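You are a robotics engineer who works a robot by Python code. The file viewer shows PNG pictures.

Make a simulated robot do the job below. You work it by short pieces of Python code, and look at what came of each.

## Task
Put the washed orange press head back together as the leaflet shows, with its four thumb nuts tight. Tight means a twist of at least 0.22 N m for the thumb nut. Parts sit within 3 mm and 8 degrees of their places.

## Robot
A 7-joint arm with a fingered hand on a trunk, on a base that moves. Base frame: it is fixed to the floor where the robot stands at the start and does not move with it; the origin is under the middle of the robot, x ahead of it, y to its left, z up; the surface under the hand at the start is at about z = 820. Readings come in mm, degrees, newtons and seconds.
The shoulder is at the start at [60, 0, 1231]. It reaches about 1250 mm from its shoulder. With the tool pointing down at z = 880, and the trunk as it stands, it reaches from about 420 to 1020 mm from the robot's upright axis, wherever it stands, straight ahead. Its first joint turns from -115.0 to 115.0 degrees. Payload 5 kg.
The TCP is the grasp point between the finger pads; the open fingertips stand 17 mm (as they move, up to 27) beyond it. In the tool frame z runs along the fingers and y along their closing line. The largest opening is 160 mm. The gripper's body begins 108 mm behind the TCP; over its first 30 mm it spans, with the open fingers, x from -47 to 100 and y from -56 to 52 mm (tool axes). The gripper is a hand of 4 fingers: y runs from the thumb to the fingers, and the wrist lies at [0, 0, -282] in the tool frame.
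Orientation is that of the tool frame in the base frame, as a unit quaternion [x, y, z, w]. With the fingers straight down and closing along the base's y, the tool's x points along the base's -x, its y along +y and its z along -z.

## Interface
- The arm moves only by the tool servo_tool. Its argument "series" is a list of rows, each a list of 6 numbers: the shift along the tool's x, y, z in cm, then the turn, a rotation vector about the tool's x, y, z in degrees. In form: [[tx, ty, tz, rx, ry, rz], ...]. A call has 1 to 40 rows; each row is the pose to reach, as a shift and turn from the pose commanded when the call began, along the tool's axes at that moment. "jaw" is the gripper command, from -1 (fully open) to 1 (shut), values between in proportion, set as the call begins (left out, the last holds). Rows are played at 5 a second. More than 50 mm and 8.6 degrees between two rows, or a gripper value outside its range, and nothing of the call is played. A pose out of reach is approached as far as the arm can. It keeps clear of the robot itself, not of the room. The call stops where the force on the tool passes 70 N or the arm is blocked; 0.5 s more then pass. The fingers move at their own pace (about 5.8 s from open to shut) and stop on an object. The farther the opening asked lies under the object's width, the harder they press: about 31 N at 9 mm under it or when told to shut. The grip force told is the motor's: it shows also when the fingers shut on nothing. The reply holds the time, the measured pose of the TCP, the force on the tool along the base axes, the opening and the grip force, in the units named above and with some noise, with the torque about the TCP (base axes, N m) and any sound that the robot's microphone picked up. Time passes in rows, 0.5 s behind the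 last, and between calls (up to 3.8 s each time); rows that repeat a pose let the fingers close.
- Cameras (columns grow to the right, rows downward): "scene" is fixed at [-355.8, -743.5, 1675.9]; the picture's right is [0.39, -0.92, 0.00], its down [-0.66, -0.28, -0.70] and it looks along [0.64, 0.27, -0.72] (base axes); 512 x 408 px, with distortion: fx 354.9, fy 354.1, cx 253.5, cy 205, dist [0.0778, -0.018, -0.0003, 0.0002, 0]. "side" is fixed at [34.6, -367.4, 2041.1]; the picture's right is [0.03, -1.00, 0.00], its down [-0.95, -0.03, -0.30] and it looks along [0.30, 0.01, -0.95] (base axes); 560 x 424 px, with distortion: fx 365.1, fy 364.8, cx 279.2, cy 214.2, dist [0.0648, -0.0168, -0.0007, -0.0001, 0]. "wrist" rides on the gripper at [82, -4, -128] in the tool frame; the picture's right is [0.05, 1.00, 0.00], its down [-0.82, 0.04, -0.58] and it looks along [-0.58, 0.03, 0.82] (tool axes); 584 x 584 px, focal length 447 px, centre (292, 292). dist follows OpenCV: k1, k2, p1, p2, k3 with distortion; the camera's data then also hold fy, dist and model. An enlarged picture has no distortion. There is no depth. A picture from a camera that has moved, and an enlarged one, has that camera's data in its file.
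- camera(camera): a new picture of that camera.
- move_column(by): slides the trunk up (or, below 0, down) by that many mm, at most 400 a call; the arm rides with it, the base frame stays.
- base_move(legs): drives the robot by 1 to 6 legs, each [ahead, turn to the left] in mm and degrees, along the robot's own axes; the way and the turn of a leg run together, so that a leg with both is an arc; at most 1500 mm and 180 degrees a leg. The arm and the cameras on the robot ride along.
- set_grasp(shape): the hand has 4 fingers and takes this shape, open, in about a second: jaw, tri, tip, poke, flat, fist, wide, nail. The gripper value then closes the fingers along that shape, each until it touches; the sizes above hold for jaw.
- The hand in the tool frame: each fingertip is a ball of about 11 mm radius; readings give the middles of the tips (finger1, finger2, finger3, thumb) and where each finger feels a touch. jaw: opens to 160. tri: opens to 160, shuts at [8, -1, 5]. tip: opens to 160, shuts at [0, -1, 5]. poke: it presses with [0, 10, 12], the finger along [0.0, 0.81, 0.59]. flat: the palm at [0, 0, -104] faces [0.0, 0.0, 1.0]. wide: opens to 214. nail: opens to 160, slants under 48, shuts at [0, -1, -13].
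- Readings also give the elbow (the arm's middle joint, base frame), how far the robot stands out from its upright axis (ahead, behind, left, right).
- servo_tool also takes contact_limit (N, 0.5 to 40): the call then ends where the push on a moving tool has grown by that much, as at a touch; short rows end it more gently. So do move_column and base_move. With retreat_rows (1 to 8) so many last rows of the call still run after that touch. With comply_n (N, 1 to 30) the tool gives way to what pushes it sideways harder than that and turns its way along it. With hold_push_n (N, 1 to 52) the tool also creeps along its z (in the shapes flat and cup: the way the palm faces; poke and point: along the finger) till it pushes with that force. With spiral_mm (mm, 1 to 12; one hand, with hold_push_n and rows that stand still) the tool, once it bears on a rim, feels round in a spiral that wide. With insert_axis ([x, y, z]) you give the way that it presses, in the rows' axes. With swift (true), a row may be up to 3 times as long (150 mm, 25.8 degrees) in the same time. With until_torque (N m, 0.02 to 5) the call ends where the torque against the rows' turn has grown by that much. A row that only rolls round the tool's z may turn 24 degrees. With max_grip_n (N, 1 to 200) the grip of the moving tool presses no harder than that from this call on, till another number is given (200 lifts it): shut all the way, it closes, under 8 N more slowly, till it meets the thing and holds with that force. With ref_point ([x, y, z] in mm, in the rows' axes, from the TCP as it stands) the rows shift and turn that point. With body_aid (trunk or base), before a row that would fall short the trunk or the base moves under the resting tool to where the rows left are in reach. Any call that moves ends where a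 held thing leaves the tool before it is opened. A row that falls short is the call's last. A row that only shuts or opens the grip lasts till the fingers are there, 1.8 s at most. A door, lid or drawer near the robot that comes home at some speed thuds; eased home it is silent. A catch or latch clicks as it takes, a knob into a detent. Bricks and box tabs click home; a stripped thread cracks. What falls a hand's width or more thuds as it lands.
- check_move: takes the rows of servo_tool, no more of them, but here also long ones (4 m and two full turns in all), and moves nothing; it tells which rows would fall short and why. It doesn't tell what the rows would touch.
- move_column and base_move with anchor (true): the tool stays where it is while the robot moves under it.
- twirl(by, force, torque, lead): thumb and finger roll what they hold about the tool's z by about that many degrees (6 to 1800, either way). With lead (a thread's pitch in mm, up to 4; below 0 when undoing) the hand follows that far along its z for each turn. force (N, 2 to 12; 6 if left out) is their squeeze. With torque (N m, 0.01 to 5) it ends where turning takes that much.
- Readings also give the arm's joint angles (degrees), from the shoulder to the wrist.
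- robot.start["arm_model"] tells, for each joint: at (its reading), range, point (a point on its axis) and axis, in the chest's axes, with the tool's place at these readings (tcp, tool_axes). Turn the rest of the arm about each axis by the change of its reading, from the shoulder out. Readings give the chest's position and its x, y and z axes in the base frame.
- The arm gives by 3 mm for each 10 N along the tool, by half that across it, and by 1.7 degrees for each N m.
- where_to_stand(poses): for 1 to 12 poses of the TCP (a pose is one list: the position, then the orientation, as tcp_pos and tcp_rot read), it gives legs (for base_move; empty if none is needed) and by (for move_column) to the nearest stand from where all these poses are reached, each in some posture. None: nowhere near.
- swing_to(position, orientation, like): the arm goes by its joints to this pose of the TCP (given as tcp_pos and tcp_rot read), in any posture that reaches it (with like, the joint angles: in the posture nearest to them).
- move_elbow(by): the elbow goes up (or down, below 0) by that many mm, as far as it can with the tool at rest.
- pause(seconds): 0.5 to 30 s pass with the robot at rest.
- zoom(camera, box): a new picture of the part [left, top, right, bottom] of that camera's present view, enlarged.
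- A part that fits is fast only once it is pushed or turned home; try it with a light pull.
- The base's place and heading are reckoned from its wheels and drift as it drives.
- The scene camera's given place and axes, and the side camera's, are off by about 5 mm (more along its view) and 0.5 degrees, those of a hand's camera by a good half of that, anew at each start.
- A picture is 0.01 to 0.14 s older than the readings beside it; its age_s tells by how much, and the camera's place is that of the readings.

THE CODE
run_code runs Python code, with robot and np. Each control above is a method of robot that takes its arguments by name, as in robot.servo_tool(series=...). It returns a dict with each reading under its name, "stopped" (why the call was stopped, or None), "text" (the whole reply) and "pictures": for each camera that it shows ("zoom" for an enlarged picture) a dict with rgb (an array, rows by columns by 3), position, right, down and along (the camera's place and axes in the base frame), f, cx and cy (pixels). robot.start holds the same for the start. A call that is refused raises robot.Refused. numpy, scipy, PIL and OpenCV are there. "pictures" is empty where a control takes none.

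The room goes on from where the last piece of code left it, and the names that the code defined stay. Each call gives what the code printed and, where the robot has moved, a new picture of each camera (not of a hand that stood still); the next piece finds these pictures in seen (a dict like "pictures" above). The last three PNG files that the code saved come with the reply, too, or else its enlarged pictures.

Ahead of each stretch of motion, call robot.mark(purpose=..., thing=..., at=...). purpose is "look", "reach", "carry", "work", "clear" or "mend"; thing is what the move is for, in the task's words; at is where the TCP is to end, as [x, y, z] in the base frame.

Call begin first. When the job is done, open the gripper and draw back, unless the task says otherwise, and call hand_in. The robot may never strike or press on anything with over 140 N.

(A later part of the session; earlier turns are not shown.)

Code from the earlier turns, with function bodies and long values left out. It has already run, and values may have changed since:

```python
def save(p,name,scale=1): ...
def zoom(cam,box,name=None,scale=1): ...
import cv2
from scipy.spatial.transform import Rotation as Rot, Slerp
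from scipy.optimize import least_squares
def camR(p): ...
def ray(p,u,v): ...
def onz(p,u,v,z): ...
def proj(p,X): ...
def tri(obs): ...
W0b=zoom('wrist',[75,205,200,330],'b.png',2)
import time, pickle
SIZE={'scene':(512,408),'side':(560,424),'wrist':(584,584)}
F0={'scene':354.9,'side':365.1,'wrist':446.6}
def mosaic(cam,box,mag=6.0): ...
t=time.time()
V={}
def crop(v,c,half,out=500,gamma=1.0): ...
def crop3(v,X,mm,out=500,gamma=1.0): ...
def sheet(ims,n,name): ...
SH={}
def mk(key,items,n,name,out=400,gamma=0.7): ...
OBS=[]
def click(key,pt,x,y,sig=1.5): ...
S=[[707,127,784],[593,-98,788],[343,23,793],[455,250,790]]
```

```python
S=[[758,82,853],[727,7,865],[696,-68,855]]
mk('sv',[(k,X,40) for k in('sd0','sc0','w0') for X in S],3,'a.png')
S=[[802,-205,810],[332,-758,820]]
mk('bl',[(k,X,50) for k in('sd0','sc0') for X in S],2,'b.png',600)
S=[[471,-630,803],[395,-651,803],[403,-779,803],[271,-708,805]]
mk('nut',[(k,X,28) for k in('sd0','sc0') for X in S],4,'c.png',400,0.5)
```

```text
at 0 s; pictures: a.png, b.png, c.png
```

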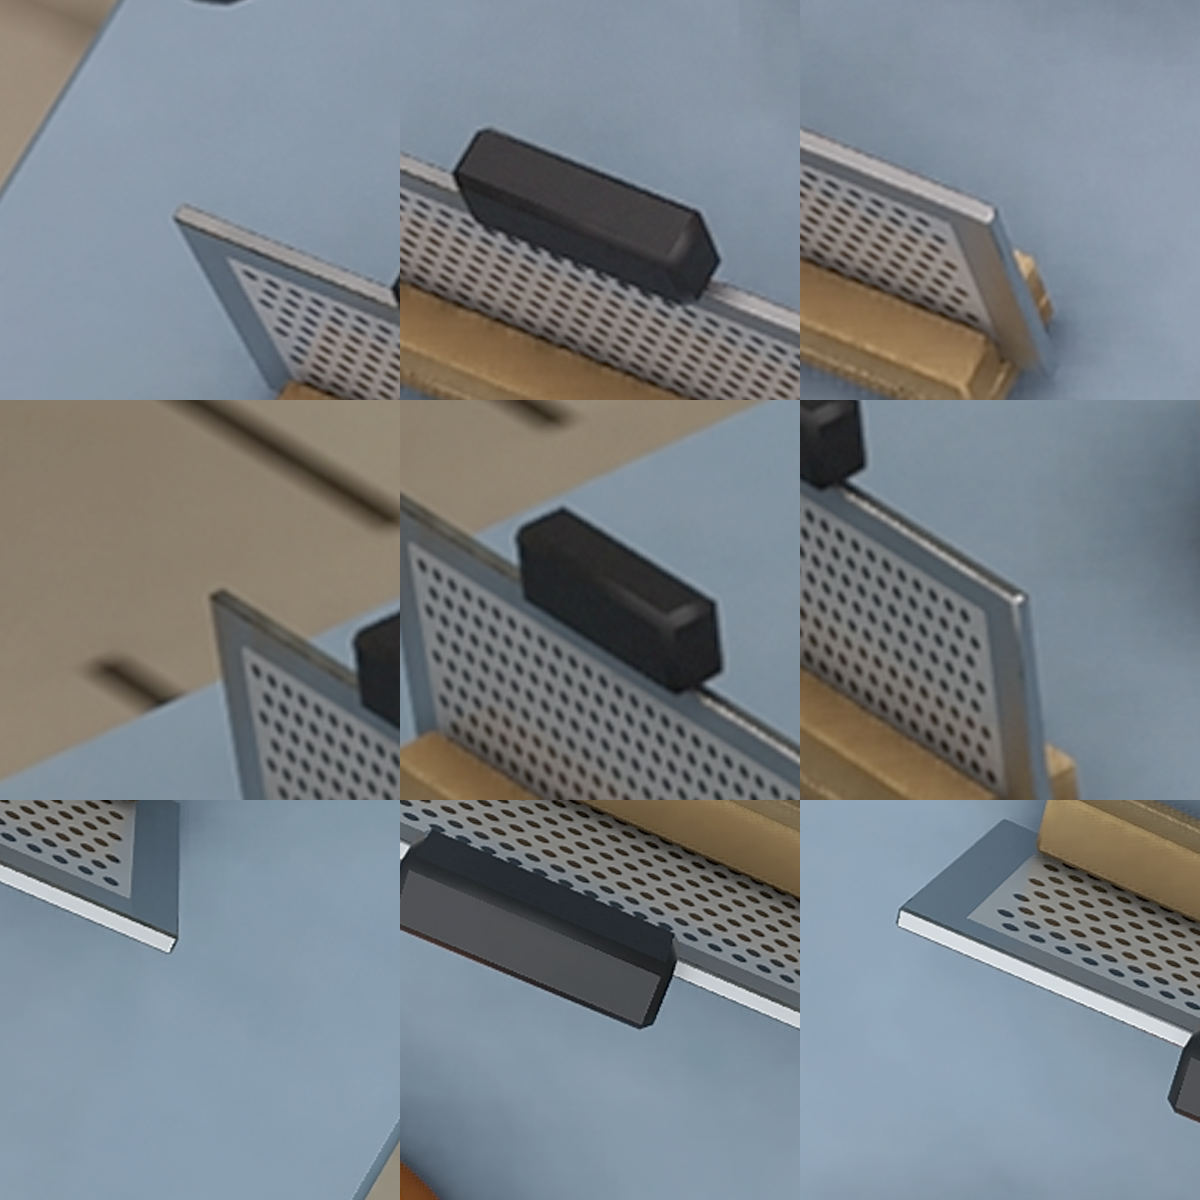

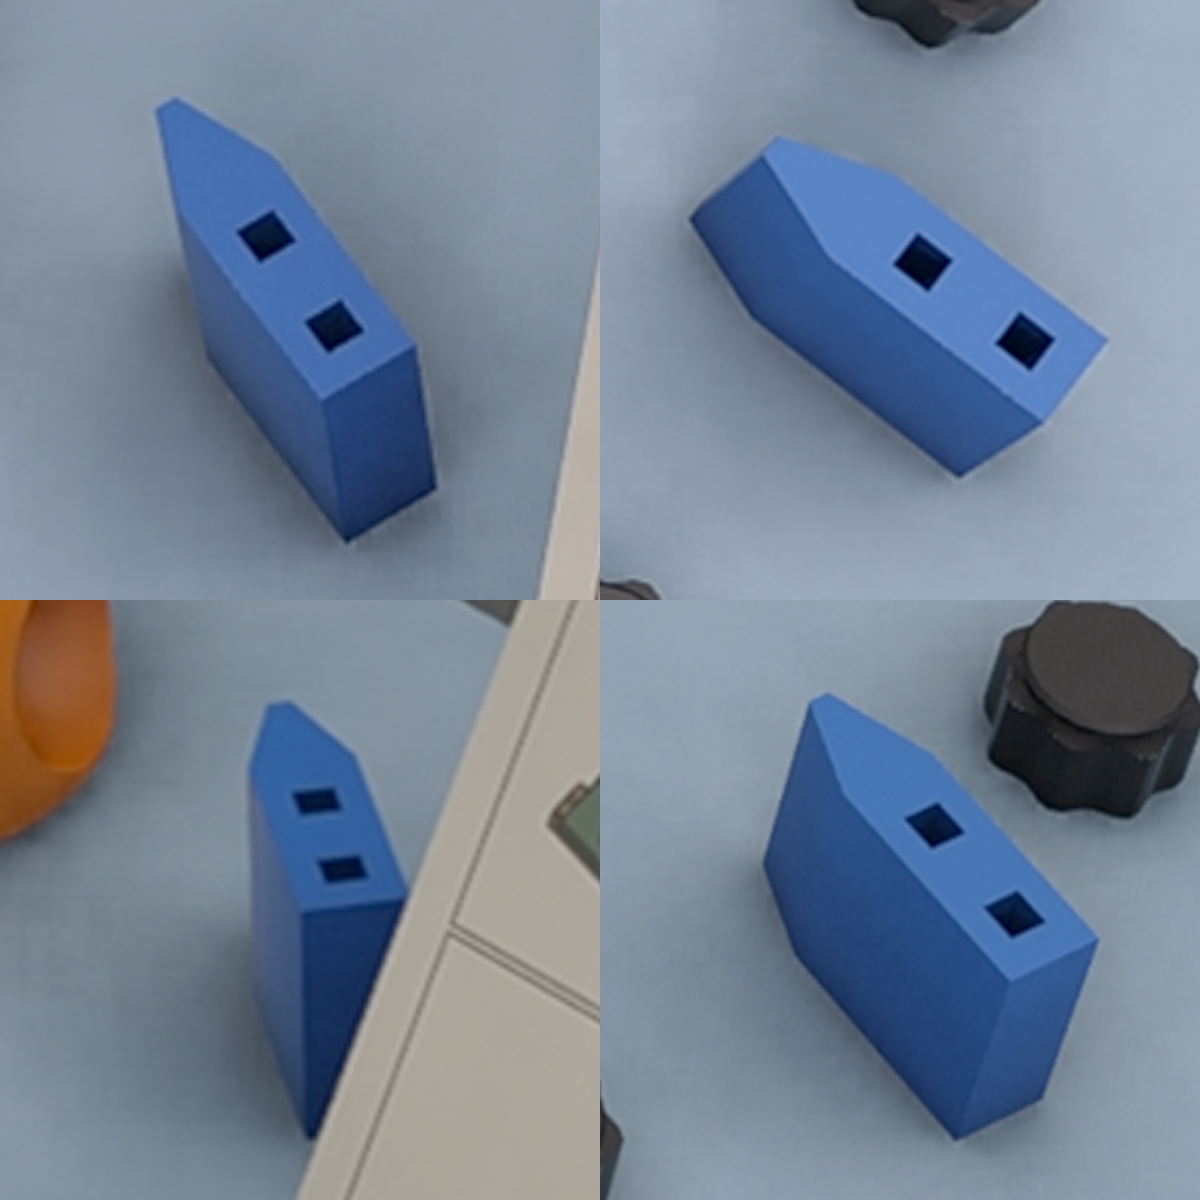

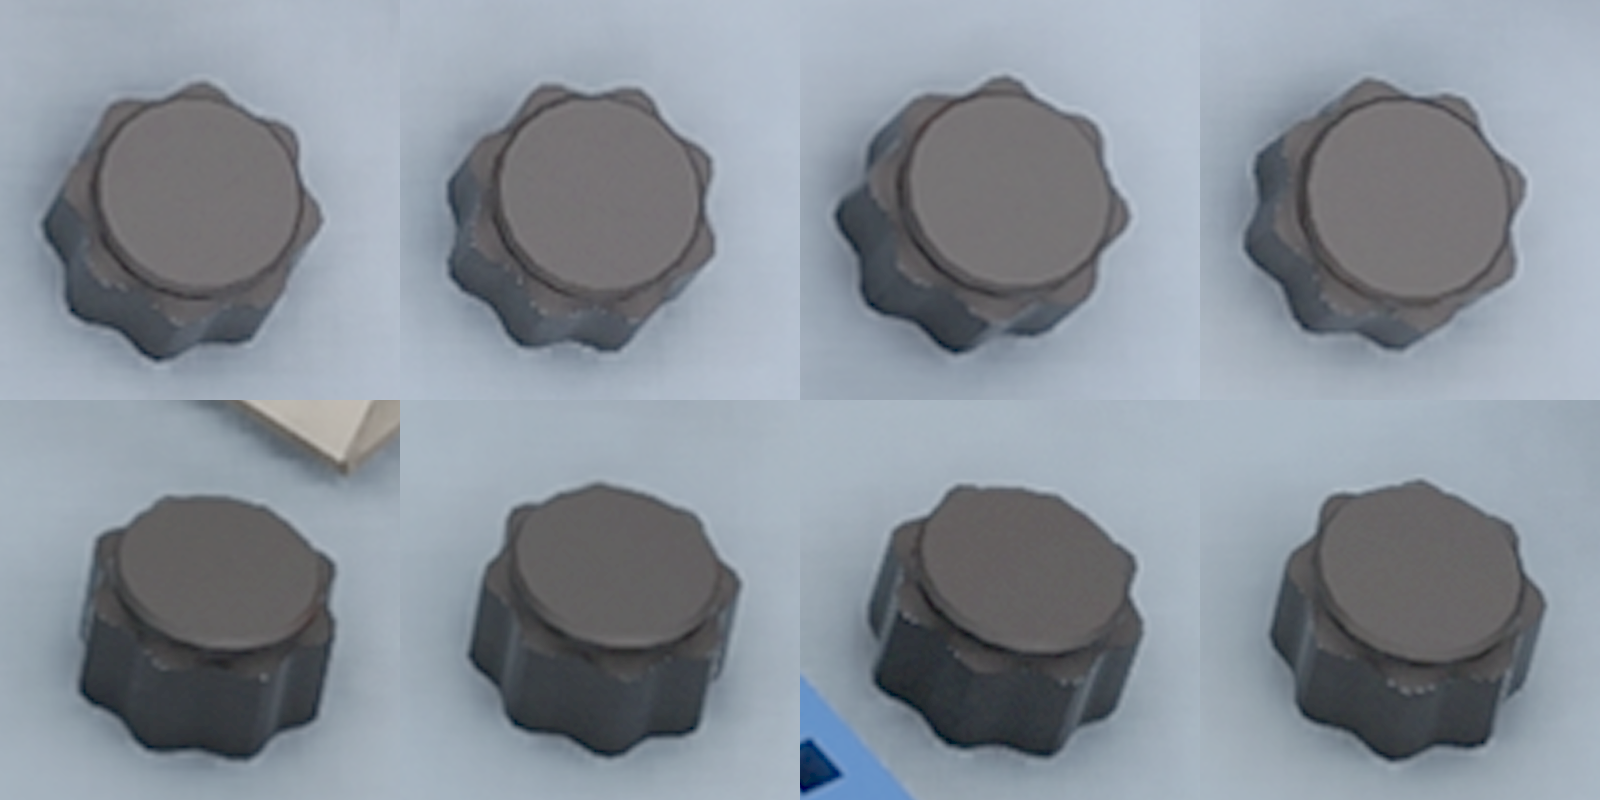

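```python
OBS.clear()
def clicks(key,d,sig=1.5):
    for pt,l in d.items():
        for xy in l: click(key,pt,xy[0],xy[1],xy[2] if len(xy)>2 else sig)
clicks('sh',{'sBL.top':[(185,141),(205,451)],'sBR.top':[(603,143),(613,454)],'sFL.top':[(974,148),(996,447)],'sFR.top':[(1398,153),(1406,449)]})
clicks('sh',{'sBL.col':[(201,279)],'sBR.col':[(587,267)],'sFL.col':[(1010,264)],'sFR.col':[(1386,246),(1418,727)],
 'sBL.c1':[(194,319),(198,775)],'sBL.c2':[(241,268),(265,751)],'sBR.c1':[(562,300),(576,756)],'sBR.c2':[(629,277),(652,755)],
 'sFL.c1':[(984,297),(993,755)],'sFL.c2':[(1052,272),(1069,753)],'sFR.c1':[(1381,288),(1394,751)],'sFR.c2':[(1428,234),(1460,725)]},2.5)
clicks('pin',{'pL1':[(117,182),(160,524,2.5)],'pL2':[(233,200),(253,563)],'pR2':[(550,163),(583,522)],'pR1':[(644,235),(641,599)],
 'gL.ob':[(966,140),(1011,469)],'gL.of':[(927,214),(943,509)],'gL.ib':[(1034,170),(1055,506)],'gL.if':[(997,248),(988,547)],
 'gR.ob':[(1464,194),(1465,526)],'gR.of':[(1429,271),(1401,570)],'gR.ib':[(1393,162),(1414,484)],'gR.if':[(1357,238),(1350,528)]})
clicks('post',{'postBL':[(176,184),(227,551,3)],'postBR':[(598,187),(627,547,3)],'postFL':[(966,202),(1015,544,3)],'postFR':[(1385,207),(1410,553)]},2)
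clicks('hub',{'y1.c0':[(191,131),(241,542)],'y1.c1':[(126,243),(137,604)],'y1.c2':[(256,251),(257,653)],
 'y2.c0':[(536,144),(574,532)],'y2.c1':[(575,277),(570,651)],'y2.c2':[(664,187),(686,609)],
 'oR.c0':[(920,166),(950,552)],'oR.c1':[(992,272),(996,643)],'oR.c2':[(1051,169),(1080,588)],
 'oL.c0':[(1340,160),(1409,554)],'oL.c1':[(1346,273),(1363,618)],'oL.c2':[(1456,207),(1492,602)],
 'y1.c':[(192,208),(211,601)],'y2.c':[(591,203),(610,599)],'oR.c':[(988,203),(1008,595)],'oL.c':[(1381,214)]},2)
clicks('gr',{'cv.0':[(177,220),(226,593)],'cv.1':[(587,216),(623,597)],'cv.2':[(981,217),(1022,592)],'cv.3':[(1393,218)]})
click('gr','cv.0',1385,486)
clicks('sv',{'sv.L':[(180,211),(217,593),(174,945)],'sv.R':[(993,216),(1021,598),(900,918)],'sv.mL':[(229,258),(243,645),(131,899)],'sv.mR':[(950,237),(985,615),(968,918)],'sv.bR':[(1003,820)]})
clicks('bl',{'bL.h2':[(266,236),(317,801)],'bL.h1':[(334,326),(343,869)],'bL.tl':[(324,401),(303,912)],'bL.tr':[(416,345)],'bL.bl':[(347,543),(308,1139)],'bL.br':[(437,489)],'bL.tip':[(166,103),(280,703)],
 'bR.h2':[(923,262),(934,825)],'bR.h1':[(1025,342),(1015,914)],'bR.tl':[(1043,423),(1010,981)],'bR.tr':[(1108,340),(1099,939)],'bR.bl':[(960,478),(956,1140)],'bR.br':[(1042,1098)],'bR.tip':[(771,145),(820,698)]})
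def clickp(p,name,pt,x,y,sig=1.0,scale=2):
    OBS.append((name,pt,(x/scale-p['cx'])/p['f'],(y/scale-p['cy'])/p['f'],sig/p['f']))
clickp(W0b,'w0','oL.c0',585,873);clickp(W0b,'w0','oL.c1',534,729);clickp(W0b,'w0','oL.c2',411,812)
P={};PRI={}
def par(n,v,s=None):
    P[n]=float(v)
    if s: PRI[n]=(float(v),s)
for c,(sp,sr) in {'scene':(4,0.4),'side':(4,0.4),'wrist':(2,0.22)}.items():
    for i in range(3): par(f'{c}.t{i}',0,sp*(1.8 if i==2 else 1)); par(f'{c}.r{i}',0,sr)
    par(f'{c}.f',0,0.003)
def R2(a): a=np.radians(a); return np.array([[np.cos(a),-np.sin(a),0],[np.sin(a),np.cos(a),0],[0,0,1]])
def loc(P,o,u,v,z): return np.array([P[o+'.x'],P[o+'.y'],P['zt']])+R2(P[o+'.a'])@np.array([u,v,z])
for o,(x,y,a) in {'pl':(366,-326,-112),'y1':(165,-586,0),'y2':(97,-751,45),'oR':(539,-750,60),'oL':(859,-81,30),'cv':(525,75,-16),'sv':(727,7,-112),'bL':(798,-209,37),'bR':(329,-766,50)}.items():
    par(o+'.x',x);par(o+'.y',y);par(o+'.a',a)
for n,v in dict(zt=788,pu=137,pv=125,zpost=160,zsh=130,zcol=45,zpin=65,zg=88,rsh=10,rh=11,hy=75,ho=75,hcv=4,cu=137,cw=125,svL=81,svH=70,svb=5,svm=72,svmz=64,bh=44,bd=10,bb=20,bw=9,bt=40,guo=87,gui=74,gv=-108,gw=7).items(): par(n,v)
par('svt',0,3);par('hcv',4.5,3)
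for n,(u,v,a) in {'sBL':(-57,88,50),'sBR':(57,88,20),'sFL':(-82,-7,20),'sFR':(82,-7,50),'pL1':(-170,-29,0),'pL2':(-150,-24,0),'pR2':(150,-24,0),'pR1':(170,-29,0)}.items():
    par(n+'.u',u);par(n+'.v',v)
    if n[0]=='s': par(n+'.a',a)
def point(P,n):
    o,_,s=n.partition('.')
    if o.startswith('post'): return loc(P,'pl',P['pu']*(1 if o[5]=='R' else -1),P['pv']*(1 if o[4]=='B' else -1),P['zpost'])
    if o in('sBL','sBR','sFL','sFR'):
        X=loc(P,'pl',P[o+'.u'],P[o+'.v'],P['zsh'] if s=='top' else P['zcol'])
        if s in('c0','c1','c2'): X=X+R2(P[o+'.a']+120*int(s[1]))[:,0]*P['rsh']
        return X
    if o in('pL1','pL2','pR1','pR2'): return loc(P,'pl',P[o+'.u'],P[o+'.v'],P['zpin'])
    if o in('gL','gR'): return loc(P,'pl',(1 if o=='gR' else -1)*P['gu'+s[0]],P['gv']+P['gw']*(1 if s[1]=='b' else -1),P['zg'])
    if o in('y1','y2','oL','oR'):
        X=loc(P,o,0,0,P['hy' if o[0]=='y' else 'ho'])
        if s!='c': X=X+R2(P[o+'.a']+120*int(s[1]))[:,0]*P['rh']
        return X
    if o=='cv':
        a,b=[(1,1),(1,-1),(-1,-1),(-1,1)][int(s)]; return loc(P,o,a*P['cu'],b*P['cw'],P['hcv'])
    if o=='sv':
        u,v,z={'L':(-P['svL'],0,P['svH']),'R':(P['svL'],0,P['svH']),'mL':(-P['svm'],-1.5,P['svmz']),'mR':(P['svm'],-1.5,P['svmz']),'bR':(P['svL'],-1.5,P['svb']),'bL':(-P['svL'],-1.5,P['svb'])}[s]
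        return loc(P,o,u,v+(z-P['svH'])*np.radians(P['svt']),z)
    if o in('bL','bR'):
        h=P['bh']; return loc(P,o,*{'h2':(P['bd'],0,h),'h1':(-P['bd'],0,h),'tl':(-P['bb'],P['bw'],h),'tr':(-P['bb'],-P['bw'],h),'bl':(-P['bb'],P['bw'],0),'br':(-P['bb'],-P['bw'],0),'tip':(P['bt'],0,h)}[s])
    if o in('n1','n2','n3','n4'): return np.array([P[o+'.x'],P[o+'.y'],P['zt']+P['hn']])
    return np.array([P[n+'.x'],P[n+'.y'],P[n+'.z']])
for k in V: V[k]['R']=camR(V[k])
def vpose(P,v):
    c=v['cam']; R=v['R'] if 'R' in v else camR(v)
    t=np.array([P[f'{c}.t{i}'] for i in range(3)]); w=np.array([P[f'{c}.r{i}'] for i in range(3)])
    n=v.get('name')
    if f'{n}.t0' in P:
        t=t+np.array([P[f'{n}.t{i}'] for i in range(3)]); w=w+np.array([P[f'{n}.r{i}'] for i in range(3)])
    return np.array(v['position'])+R@t, R@Rot.from_rotvec(np.radians(w)).as_matrix(), 1+P[c+'.f']
def cal(v):
    if v.get('cal'): return v
    o,R,s=vpose(P,v); w=dict(v); w.update(position=o,right=R[:,0],down=R[:,1],along=R[:,2],f=v['f']*s,cal=True); w.pop('R',None); return w
EXTRA=[]
def resid(Q):
    vp={k:vpose(Q,V[k]) for k in {o[0] for o in OBS}}; pts={n:point(Q,n) for n in {o[1] for o in OBS}}; r=[]
    for k,n,x,y,s in OBS:
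        o,R,f=vp[k]; c=(pts[n]-o)@R; r+=[(f*c[0]/c[2]-x)/s,(f*c[1]/c[2]-y)/s]
    r+=[(Q[n]-m)/s for n,(m,s) in PRI.items()]
    for e in EXTRA: r+=list(np.atleast_1d(e(Q)))
    return np.array(r)
def BA(show=True):
    global SD
    names=list(P); x0=np.array([P[n] for n in names])
    f=lambda x:np.r_[resid(dict(zip(names,x0+x))),x*1e-3]
    s=least_squares(f,np.zeros(len(names)),x_scale='jac')
    s=least_squares(f,s.x,loss='soft_l1',f_scale=2,x_scale='jac')
    P.update(zip(names,x0+s.x)); SD=dict(zip(names,np.sqrt(np.diag(np.linalg.inv(s.jac.T@s.jac)))))
    r=s.fun[:2*len(OBS)].reshape(-1,2); print('rms',np.sqrt((r**2).mean()))
    for o,e in zip(OBS,r):
        if np.abs(e).max()>2.5: print('  out',o[:2],e)
    if show: print('; '.join(f'{n} {P[n]:.{4 if n.endswith(".f") else 2}f}±{SD[n]:.2f}' for n in names))
BA()
```

```text
rms 0.6583137871925009
  out ('sd0', 'sv.mR') [ 1.56 -7.84]
scene.t0 -3.28±3.03; scene.r0 0.59±0.04; scene.t1 -0.59±2.78; scene.r1 -0.35±0.11; scene.t2 -1.76±4.89; scene.r2 -0.44±0.11; scene.f 0.0013±0.00; side.t0 1.33±2.44; side.r0 0.02±0.07; side.t1 1.34±2.33; side.r1 -0.13±0.08; side.t2 1.22±4.62; side.r2 -0.17±0.14; side.f -0.0001±0.00; wrist.t0 -0.39±1.91; wrist.r0 -0.04±0.16; wrist.t1 0.44±1.82; wrist.r1 -0.12±0.19; wrist.t2 1.06±3.23; wrist.r2 -0.04±0.14; wrist.f 0.0004±0.00; pl.x 355.49±2.38; pl.y -323.89±2.10; pl.a -111.86±0.15; y1.x 161.32±2.66; y1.y -579.90±2.77; y1.a -1.68±0.67; y2.x 96.15±2.95; y2.y -742.23±3.34; y2.a 43.62±0.65; oR.x 526.12±2.89; oR.y -736.54±3.44; oR.a 60.76±0.73; oL.x 828.10±3.51; oL.y -84.85±2.32; oL.a 37.58±0.54; cv.x 506.24±2.68; cv.y 67.50±2.29; cv.a -26.17±0.15; sv.x 700.89±3.07; sv.y 0.63±2.23; sv.a -111.96±0.17; bL.x 771.54±3.27; bL.y -209.11±2.27; bL.a 36.70±0.24; bR.x 322.37±2.76; bR.y -754.80±3.41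; bR.a 51.25±0.25; zt 817.95±3.95; pu 134.90±0.63; pv 121.89±0.58; zpost 154.21±0.91; zsh 125.87±0.78; zcol 39.47±0.57; zpin 61.37±0.61; zg 85.12±0.71; rsh 9.69±0.17; rh 11.08±0.08; hy 71.24±0.62; ho 71.91±0.47; hcv 3.13±0.53; cu 135.01±0.64; cw 121.95±0.59; svL 79.52±0.40; svH 71.15±0.58; svb 9.59±1.83; svm 70.12±0.36; svmz 63.57±0.55; bh 43.49±0.29; bd 10.03±0.11; bb 20.12±0.16; bw 8.84±0.09; bt 39.72±0.25; guo 87.94±0.42; gui 74.88±0.36; gv -114.78±0.56; gw 7.05±0.08; svt 0.41±0.73; sBL.u -55.94±0.36; sBL.v 84.93±0.48; sBL.a 51.91±2.12; sBR.u 56.01±0.37; sBR.v 85.01±0.49; sBR.a 23.79±2.18; sFL.u -80.07±0.45; sFL.v -6.96±0.27; sFL.a 24.53±2.22; sFR.u 80.02±0.44; sFR.v -6.94±0.27; sFR.a 52.25±1.97; pL1.u -165.77±0.82; pL1.v -29.33±0.34; pL2.u -146.40±0.74; pL2.v -24.27±0.31; pR2.u 146.30±0.73; pR2.v -24.24±0.31; pR1.u 165.63±0.82; pR1.v -29.25±0.32
at 0 s; pictures: none, as the robot has not moved
```

```python
OBS[:]=[o for o in OBS if o[:2]!=('sd0','sv.mR')]
for n,(x,y) in {'n1':(460,-620),'n2':(387,-641),'n3':(394,-767),'n4':(266,-699)}.items(): par(n+'.x',x);par(n+'.y',y)
par('hn',22)
clicks('nut',{'n1':[(199,193),(220,568,3)],'n2':[(600,194),(617,564,3)],'n3':[(1009,192),(1026,568,3)],'n4':[(1409,198),(1419,574,3)]},2)
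for n,v in {'pu':135,'pv':122,'cu':135,'cw':122}.items(): PRI[n]=(v,0.3)
PRI['zt']=(820,4)
BA(False); print({n:round(P[n],1) for n in P if n[0]=='n' or n in('hn','zt')})
def Rt(yaw):
    # tool pointing down, tool x along base direction 'yaw' (deg)
    a=np.radians(yaw); x=np.array([np.cos(a),np.sin(a),0]); z=np.array([0,0,-1.]); return np.array([x,np.cross(z,x),z]).T
def quat(R): return [float(x) for x in Rot.from_matrix(R).as_quat()]
tg={'svpick':loc(P,'sv',0,0,82),'svput':loc(P,'pl',0,-115,112),'bLpick':loc(P,'bL',0,0,38),'bLput':loc(P,'pl',-156,-27,74),'bRpick':loc(P,'bR',0,0,38),'bRput':loc(P,'pl',156,-27,74),
'y1':loc(P,'y1',0,0,68),'y2':loc(P,'y2',0,0,68),'sFL':loc(P,'pl',-80,-7,108),'sFR':loc(P,'pl',80,-7,108),'oL':loc(P,'oL',0,0,72),'oR':loc(P,'oR',0,0,72),'sBL':loc(P,'pl',-56,85,112),'sBR':loc(P,'pl',56,85,112),'cv':loc(P,'cv',0,0,22),'cvput':loc(P,'pl',0,0,165),'n3':point(P,'n3'),'n4':point(P,'n4')}
for k,X in tg.items():
    out=[]
    for yaw in (180,90,0,-90):
        r=robot.where_to_stand(poses=[[float(x) for x in X]+quat(Rt(yaw-22))]); out.append((r.get('legs'),r.get('by')))
    print(k,X,round(np.hypot(*X[:2])),out)
print(r)
a=zoom('side',[70,30,180,125]);b=zoom('scene',[110,0,200,80])
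save(a,'a.png',2);save((255*(b['rgb']/255.)**0.5).astype(np.uint8),'b.png',2)
```

```text
rms 0.44671691780503525
{'zt': np.float64(818.4), 'n1.x': np.float64(459.2), 'n1.y': np.float64(-620.6), 'n2.x': np.float64(385.2), 'n2.y': np.float64(-641.4), 'n3.x': np.float64(393.7), 'n3.y': np.float64(-767.0), 'n4.x': np.float64(264.6), 'n4.y': np.float64(-698.8), 'hn': np.float64(19.6)}
svpick [700.74   0.76 900.36] 701 [([], 0.0), ([], 0.0), ([], 0.0), ([], 0.0)]
svput [ 248.3  -280.95  930.36] 375 [([], 100.0), ([], 100.0), ([], 100.0), ([], 100.0)]
bLpick [ 771.32 -209.    856.36] 799 [([], 0.0), ([], 0.0), ([], 0.0), ([], 0.0)]
bLput [ 388.08 -168.96  892.36] 423 [([], 0.0), ([], 0.0), ([], 0.0), ([], 0.0)]
bRpick [ 321.87 -754.88  856.36] 821 [([[0.0, -90.0], [75.0, 0.0], [0.0, 90.0]], 0.0), ([[0.0, -90.0], [75.0, 0.0], [0.0, 90.0]], 0.0), ([[0.0, -90.0], [75.0, 0.0], [0.0, 90.0]], 0.0), ([[0.0, -90.0], [75.0, 0.0], [0.0, 90.0]], 0.0)]
bRput [ 271.85 -458.5   892.36] 533 [([], 0.0), ([], 0.0), ([], 0.0), ([], 0.0)]
y1 [ 160.77 -579.87  886.36] 602 [([], 0.0), ([], 0.0), ([], 0.0), ([], 0.0)]
y2 [  95.55 -742.26  886.36] 748 [([], 0.0), ([], 0.0), ([], 0.0), ([], 0.0)]
sFL [ 378.33 -246.94  926.36] 452 [([], 0.0), ([], 0.0), ([], 0.0), ([], 0.0)]
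sFR [ 318.72 -395.42  926.36] 508 [([], 0.0), ([], 0.0), ([], 0.0), ([], 0.0)]
oL [828.   -84.64 890.36] 832 [([], 0.0), ([], 0.0), ([], 0.0), ([], 0.0)]
oR [ 525.75 -736.65  890.36] 905 [([[0.0, -45.0], [106.1, 0.0], [0.0, 45.0]], 0.0), ([[0.0, -45.0], [106.1, 0.0], [0.0, 45.0]], 0.0), ([[0.0, -45.0], [106.1, 0.0], [0.0, 45.0]], 0.0), ([[0.0, -45.0], [106.1, 0.0], [0.0, 45.0]], 0.0)]
sBL [ 454.76 -303.48  930.36] 547 [([], 0.0), ([], 0.0), ([], 0.0), ([], 0.0)]
sBR [ 413.04 -407.42  930.36] 580 [([], 0.0), ([], 0.0), ([], 0.0), ([], 0.0)]
cv [505.87  67.71 840.36] 510 [([], 0.0), ([], 0.0), ([], 0.0), ([], 0.0)]
cvput [ 355.02 -323.79  983.36] 480 [([], 0.0), ([], 0.0), ([], 0.0), ([], 0.0)]
n3 [ 393.73 -767.    837.98] 862 [([[0.0, -45.0], [106.1, 0.0], [0.0, 45.0]], 0.0), ([[0.0, -45.0], [106.1, 0.0], [0.0, 45.0]], 0.0), ([[0.0, -45.0], [106.1, 0.0], [0.0, 45.0]], 0.0), ([[0.0, -45.0], [106.1, 0.0], [0.0, 45.0]], 0.0)]
n4 [ 264.62 -698.8   837.98] 747 [([], 0.0), ([], 0.0), ([], 0.0), ([], 0.0)]
{'stopped': None, 'text': 'legs: []\nby: 0.0', 'legs': [], 'by': 0.0, 'pictures': {}}
at 0 s; pictures: scene, wrist, side, a.png, b.png
```

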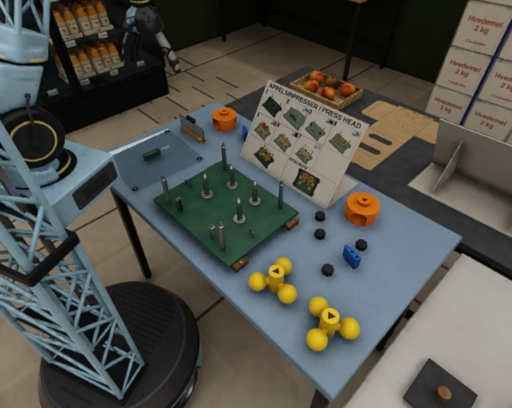

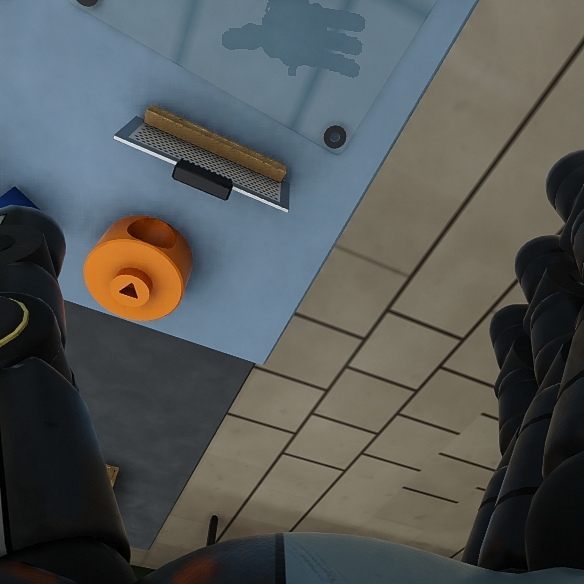

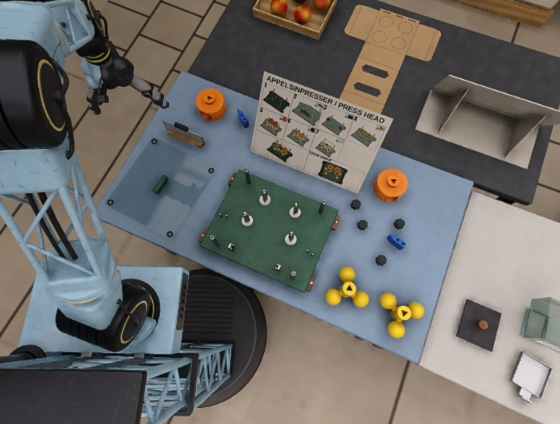

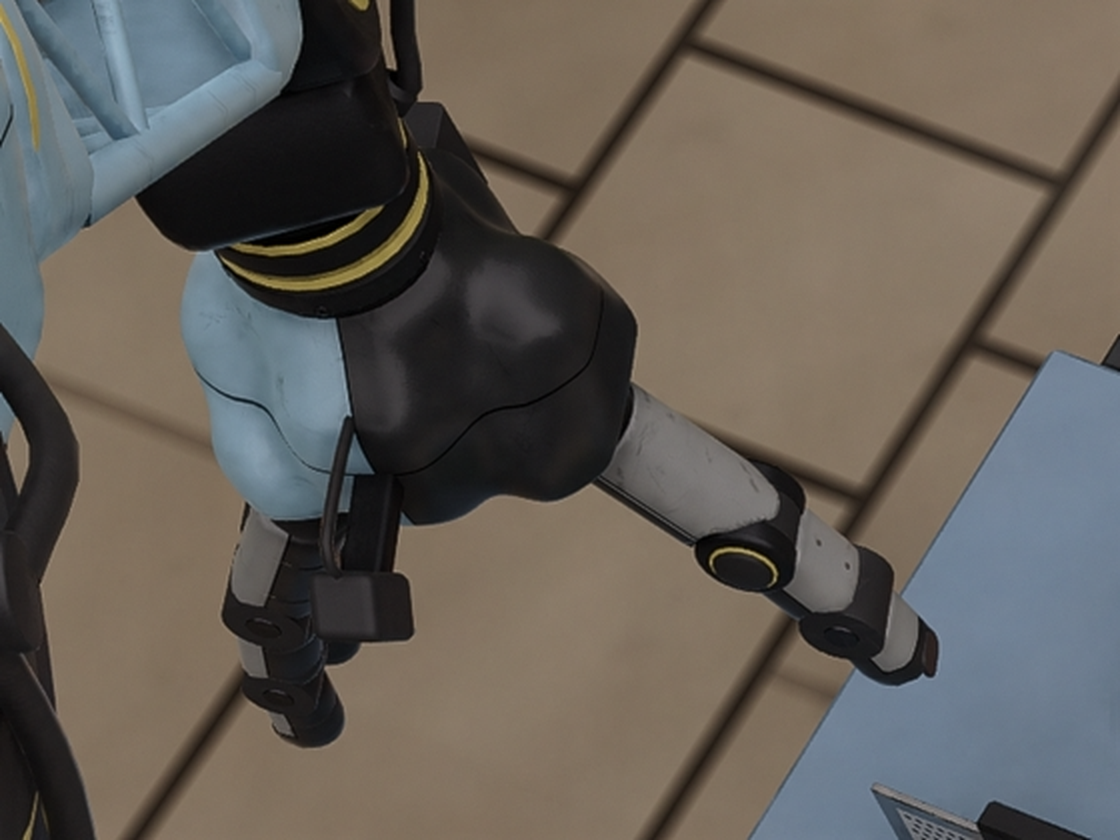

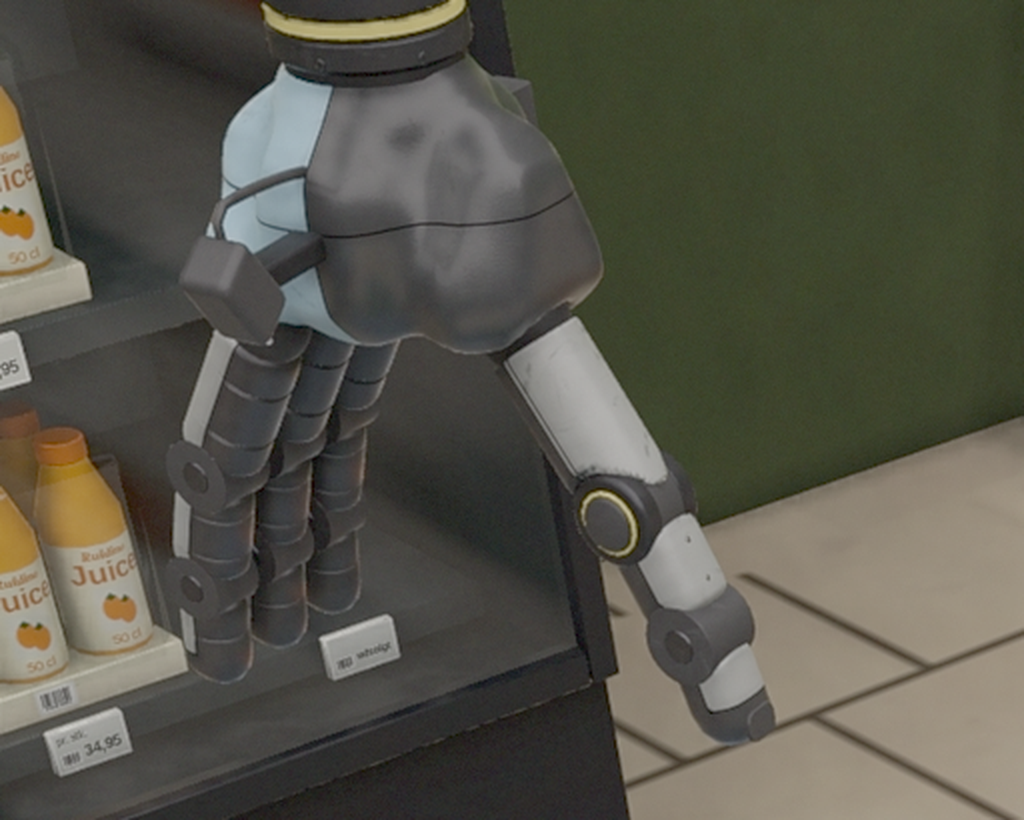

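```python
CMD={'p':np.array(robot.start['tcp_pos'],float),'R':Rot.from_quat(robot.start['tcp_rot']).as_matrix()}
def rows_for(poses,p0=None,R0=None):
    p0=CMD['p'] if p0 is None else p0; R0=CMD['R'] if R0 is None else R0
    return [[float(x) for x in np.r_[R0.T@(np.asarray(p)-p0)/10,np.degrees(Rot.from_matrix(R0.T@R).as_rotvec())]] for p,R in poses]
ks=['svpick','svput','bLpick','bLput','bRpick','y2','oL','oR','cv','cvput','n3','y1']
print(robot.where_to_stand(poses=[[float(x) for x in tg[k]]+quat(Rt(158)) for k in ks])['text'])
for k in ['svput','oR','bRpick','n3','y2']:
    X=tg[k]; r=robot.check_move(series=rows_for([([X[0],X[1],1100],Rt(120)),(X,Rt(120))])); print(k,r['text'])
print(r.keys())
sd,sc=cal(V['sd0']),cal(V['sc0'])
print('leg',onz(sc,2*143,2*705,0))
for nm,a,b in [('leafTL',(576,92),(500,117)),('leafTR',(959,233),(798,250)),('leafBL',(535,326),(417,342)),('leafBR',(854,452),(674,502)),('tabBL',(334,92),(345,182)),('tabBR',(1193,422),(1065,583)),('tabFR',(1028,956),(686,1062)),('plFL',(382,610),(157,474)),('plFR',(696,748),(382,674)),('plBR',(797,504),(591,511))]:
    X,e=tri([(sd,2*a[0],2*a[1]),(sc,2*b[0],2*b[1])]); print(nm,X,e,R2(-P['pl.a'])@(X-loc(P,'pl',0,0,0)))
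X=onz(sc,2*767,2*425,P['zt']);print(X,R2(-P['pl.a'])@(X-loc(P,'pl',0,0,0)))
```

```text
legs: [[0.0, -63.4], [167.7, 0.0], [0.0, 63.4]]
by: 300.0
svput would fall short: row 2 (row 2: joint 4 at its end (1 is at the shoulder); short by 136.0 mm and 0.0 degrees; the last pose is in reach with the trunk moved by 100.0 mm; with body_aid the robot looks for a place from which the rows are in reach)
fingertips at the last pose, as now bent (base frame): [[311.0, -210.0, 923.0], [326.0, -236.0, 923.0], [341.0, -262.0, 923.0], [169.0, -327.0, 926.0]]
oR every row is in reach
fingertips at the last pose, as now bent (base frame): [[589.0, -666.0, 883.0], [604.0, -692.0, 883.0], [619.0, -718.0, 883.0], [446.0, -783.0, 886.0]]
bRpick every row is in reach
fingertips at the last pose, as now bent (base frame): [[385.0, -684.0, 849.0], [400.0, -710.0, 849.0], [415.0, -736.0, 849.0], [242.0, -801.0, 852.0]]
n3 every row is in reach
fingertips at the last pose, as now bent (base frame): [[457.0, -696.0, 830.0], [472.0, -722.0, 830.0], [487.0, -748.0, 830.0], [314.0, -813.0, 833.0]]
y2 every row is in reach
fingertips at the last pose, as now bent (base frame): [[159.0, -671.0, 879.0], [174.0, -697.0, 879.0], [189.0, -723.0, 879.0], [16.0, -788.0, 882.0]]
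dict_keys(['stopped', 'text', 'every row is in reach', 'fingertips at the last pose, as now bent (base frame)', 'pictures'])
leg [427.4  235.85   0.  ]
leafTL [ 796.36 -293.22 1081.29] [0.8, 0.8] [-192.77  398.19  262.93]
leafTR [ 639.68 -682.57 1084.74] [0.43, 0.43] [226.92 397.82 266.38]
leafBL [ 658.41 -238.91  820.01] [0.38, 0.38] [-191.79  249.94    1.65]
leafBR [ 505.78 -628.63  821.11] [0.69, 0.69] [226.74 253.47   2.75]
tabBL [997.85  49.5  815.61] [0.4, 0.4] [-585.88  457.51   -2.75]
tabBR [  559.15 -1036.63   818.14] [0.1, 0.1] [585.5  454.98  -0.22]
tabFR [ -48.36 -795.53  807.83] [1.34, 1.34] [ 588.06 -198.62  -10.53]
plFL [288.76 -92.69 848.45] [0.09, 0.09] [-189.78 -147.57   30.09]
plFR [ 149.85 -443.07  847.63] [0.8, 0.8] [ 187.13 -145.96   29.27]
plBR [ 428.32 -554.83  849.79] [0.17, 0.17] [187.11 154.09  31.43]
[ 681.81 -696.91  818.36] [224.54 442.26   0.  ]
at 0 s; pictures: scene, wrist, side
```

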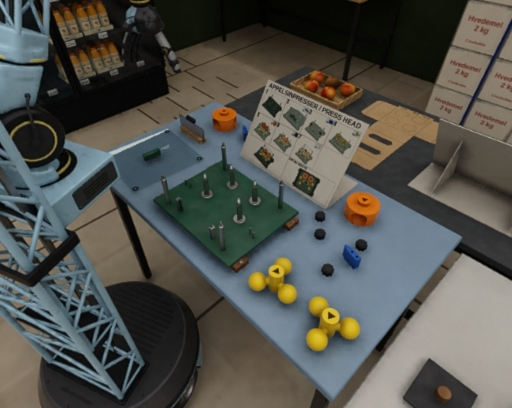

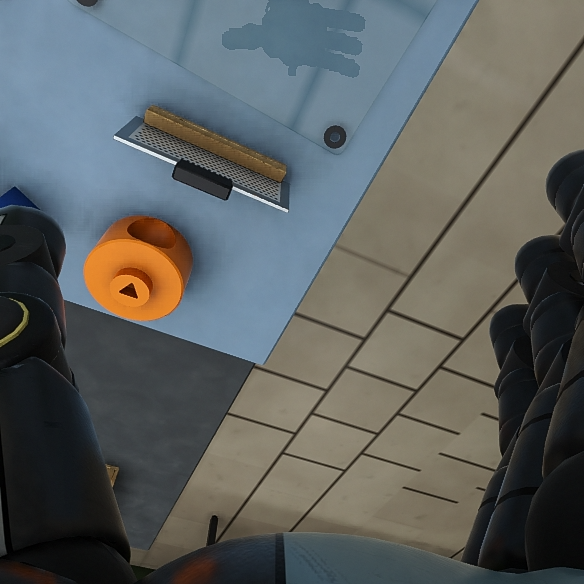

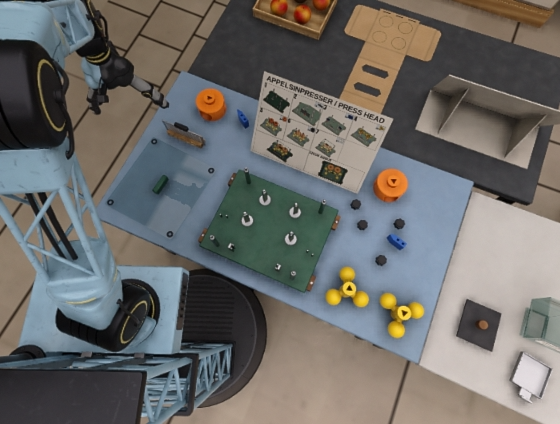

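```python
AM=robot.start['arm_model']; AT=np.array(AM['at']); RNG=np.array(AM['range']); PT=np.array(AM['point']); AX=np.array(AM['axis']); AX/=np.linalg.norm(AX,axis=1)[:,None]
def fk(q):
    R=np.eye(3);t=np.zeros(3);pts=[]
    for i in range(7):
        pts.append(R@PT[i]+t)
        Ri=Rot.from_rotvec(AX[i]*np.radians(q[i]-AT[i])).as_matrix(); t=R@(PT[i]-Ri@PT[i])+t; R=R@Ri
    return R@np.array(AM['tcp'])+t,R@np.array(AM['tool_axes']).T,np.array(pts)
def ik(p,R,q0,cz=1230.7):
    p=np.asarray(p)-[0,0,cz]
    def f(q):
        a,B,_=fk(q); return np.r_[a-p,10*np.degrees(Rot.from_matrix(R.T@B).as_rotvec()),0.02*(q-q0)]
    s=least_squares(f,np.clip(q0,RNG[:,0]+.01,RNG[:,1]-.01),bounds=(RNG[:,0],RNG[:,1])); return s.x,np.linalg.norm(s.fun[:6])
for j4 in (147,143,140,135,20):
    q=AT.copy();q[3]=j4; pts=fk(q)[2]; print(j4,np.linalg.norm(pts[5]-pts[1]))
for cz in (1231,1430,1530):
    print('chest',cz)
    for k in ['svput','bLput','sFL','oR','oL','n3','y2','cvput']:
        for dz in (0,120):
            X=tg[k]+[0,0,dz]; az=np.degrees(np.arctan2(X[1],X[0]-60))
            q,e=ik(X,Rt(68),np.array([-az,20,0,110,0,50,0]),cz); print('  ',k,dz,q.round(0),round(e,1))
```

```text
147 357.4536047695925
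143 388.31088558676
140 411.16445880235676
135 448.6487916366699
20 960.3796359136636
chest 1231
   svput 0 [ 53.  26.  -3. 147.  10.   8. -44.] 16.8
   svput 120 [ 56.   6.  -1. 147.   0.  27. -34.] 4.1
   bLput 0 [ 27.  32.   0. 145.  -3.   3.  -3.] 0.0
   bLput 120 [ 28.  14.   1. 145.  -1.  22.  -4.] 0.0
   sFL 0 [ 40.  28.   3. 141.  -7.  11.  -9.] 0.0
   sFL 120 [ 41.  12.   3. 140.  -1.  29. -14.] 0.0
   oR 0 [ 61.  65.   6.  60.  -7.  55. -32.] 0.0
   oR 120 [ 61.  57.   6.  60.  -6.  63. -32.] 0.0
   oL 0 [ 4. 55. -3. 83.  4. 42. 13.] 0.0
   oL 120 [ 4. 46. -3. 83.  3. 51. 14.] 0.0
   n3 0 [ 71.  65.   9.  68. -11.  47. -38.] 0.0
   n3 120 [ 71.  56.   9.  70.  -9.  54. -39.] 0.0
   y2 0 [ 97.  53.  14.  89. -18.  40. -52.] 0.0
   y2 120 [ 97.  44.  15.  89. -14.  49. -55.] 0.0
   cvput 0 [ 54.  22.   7. 136.  -7.  22. -19.] 0.0
   cvput 120 [ 51.   9.   3. 133.  -1.  39. -25.] 0.0
chest 1430
   svput 0 [ 51.  58.  -5. 141. -12. -19. -20.] 0.0
   svput 120 [ 54.  39.  -2. 147. -12.  -5. -22.] 4.9
   bLput 0 [ 27.  62.  -1. 135.  -2. -17.  -3.] 0.0
   bLput 120 [ 27.  44.  -0. 142.  -2.  -7.  -3.] 0.0
   sFL 0 [ 36.  57.  -1. 133.  -7. -10.  -8.] 0.0
   sFL 120 [ 38.  39.   0. 139.  -8.   1.  -8.] 0.0
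   oR 0 [ 60.  83.   6.  49.  -8.  48. -32.] 0.0
   oR 120 [ 61.  71.   6.  58.  -8.  51. -32.] 0.0
   oL 0 [ 4. 73. -3. 75.  5. 32. 12.] 0.0
   oL 120 [ 4. 61. -3. 81.  5. 37. 12.] 0.0
   n3 0 [ 70.  84.   7.  55. -11.  41. -39.] 0.0
   n3 120 [ 71.  72.   8.  65. -11.  44. -38.] 0.0
   y2 0 [ 95.  72.  12.  81. -23.  30. -49.] 0.0
   y2 120 [ 96.  60.  14.  87. -21.  35. -50.] 0.0
   cvput 0 [ 47.  49.  -0. 132. -13.  -1. -13.] 0.0
   cvput 120 [ 52.  33.   4. 136. -12.  12. -14.] 0.0
chest 1530
   svput 0 [ 50.  71.  -5. 133. -11. -25. -20.] 0.0
   svput 120 [ 51.  55.  -5. 143. -13. -17. -20.] 0.0
   bLput 0 [ 26.  75.  -1. 126.  -2. -21.  -3.] 0.0
   bLput 120 [ 27.  59.  -1. 136.  -2. -15.  -3.] 0.0
   sFL 0 [ 36.  70.  -2. 126.  -6. -15.  -8.] 0.0
   sFL 120 [ 36.  54.  -1. 135.  -7.  -9.  -8.] 0.0
   oR 0 [ 59.  96.   5.  35.  -6.  50. -34.] 0.0
   oR 120 [ 60.  81.   6.  51.  -8.  48. -32.] 0.0
   oL 0 [ 5. 83. -3. 66.  5. 31. 12.] 0.0
   oL 120 [ 4. 71. -3. 76.  5. 33. 12.] 0.0
   n3 0 [ 69.  97.   6.  40.  -9.  43. -41.] 0.0
   n3 120 [ 70.  82.   8.  57. -11.  42. -39.] 0.0
   y2 0 [ 94.  82.  11.  72. -24.  28. -49.] 0.0
   y2 120 [ 95.  70.  12.  82. -23.  31. -49.] 0.0
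   cvput 0 [ 46.  62.  -2. 126. -12.  -8. -13.] 0.0
   cvput 120 [ 48.  46.   0. 133. -13.   1. -13.] 0.0
at 0 s; pictures: none, as the robot has not moved
```

```python
def overlay(c,lines,col=(255,0,255)):
    c2=cal(c); im=c['rgb'].copy()
    for L in lines:
        uv=((proj(c2,np.array(L))-0.5)*16).round().astype(np.int32); cv2.polylines(im,[uv],False,col,1,cv2.LINE_AA,4)
    return im
def box(f,x0,x1,y0,y1,z0,z1):
    q=[(x0,y0),(x1,y0),(x1,y1),(x0,y1),(x0,y0)]
    return [[f(x,y,z) for x,y in q] for z in(z0,z1)]+[[f(x,y,z0),f(x,y,z1)] for x,y in q[:4]]
def circ(f,x,y,z,r): return [[f(x+r*np.cos(t),y+r*np.sin(t),z) for t in np.linspace(0,2*np.pi,49)]]
def cr(k,X,mm,out=500,g=0.6):
    v=V[k] if isinstance(k,str) else k; c=cal(v); d=(np.asarray(X)-c['position'])@c['along']
    return crop(v,proj(c,X),mm*v['f']/d,out,g)
F=lambda o:(lambda u,v,z:loc(P,o,u,v,z))
L=box(F('sv'),-25,25,-7,7,67,85)+box(F('sv'),-79.6,79.6,-1.5,1.5,8,71.1)
L2=box(F('cv'),-35,35,-10,10,4,28)
L3=circ(F('oL'),0,0,0,53)+circ(F('oL'),0,0,58,53)+circ(F('oL'),0,0,58,20)+circ(F('oL'),0,0,72,20)
sheet([overlay(cr(k,loc(P,'sv',0,0,60),90),L) for k in('sd0','sc0','w0')]+[overlay(cr(k,loc(P,'cv',0,0,15),60),L2) for k in('sd0','sc0')]+[overlay(cr('sc0',loc(P,'oL',0,0,40),70),L3)],3,'a.png')
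```

```text
at 0 s; pictures: a.png
```

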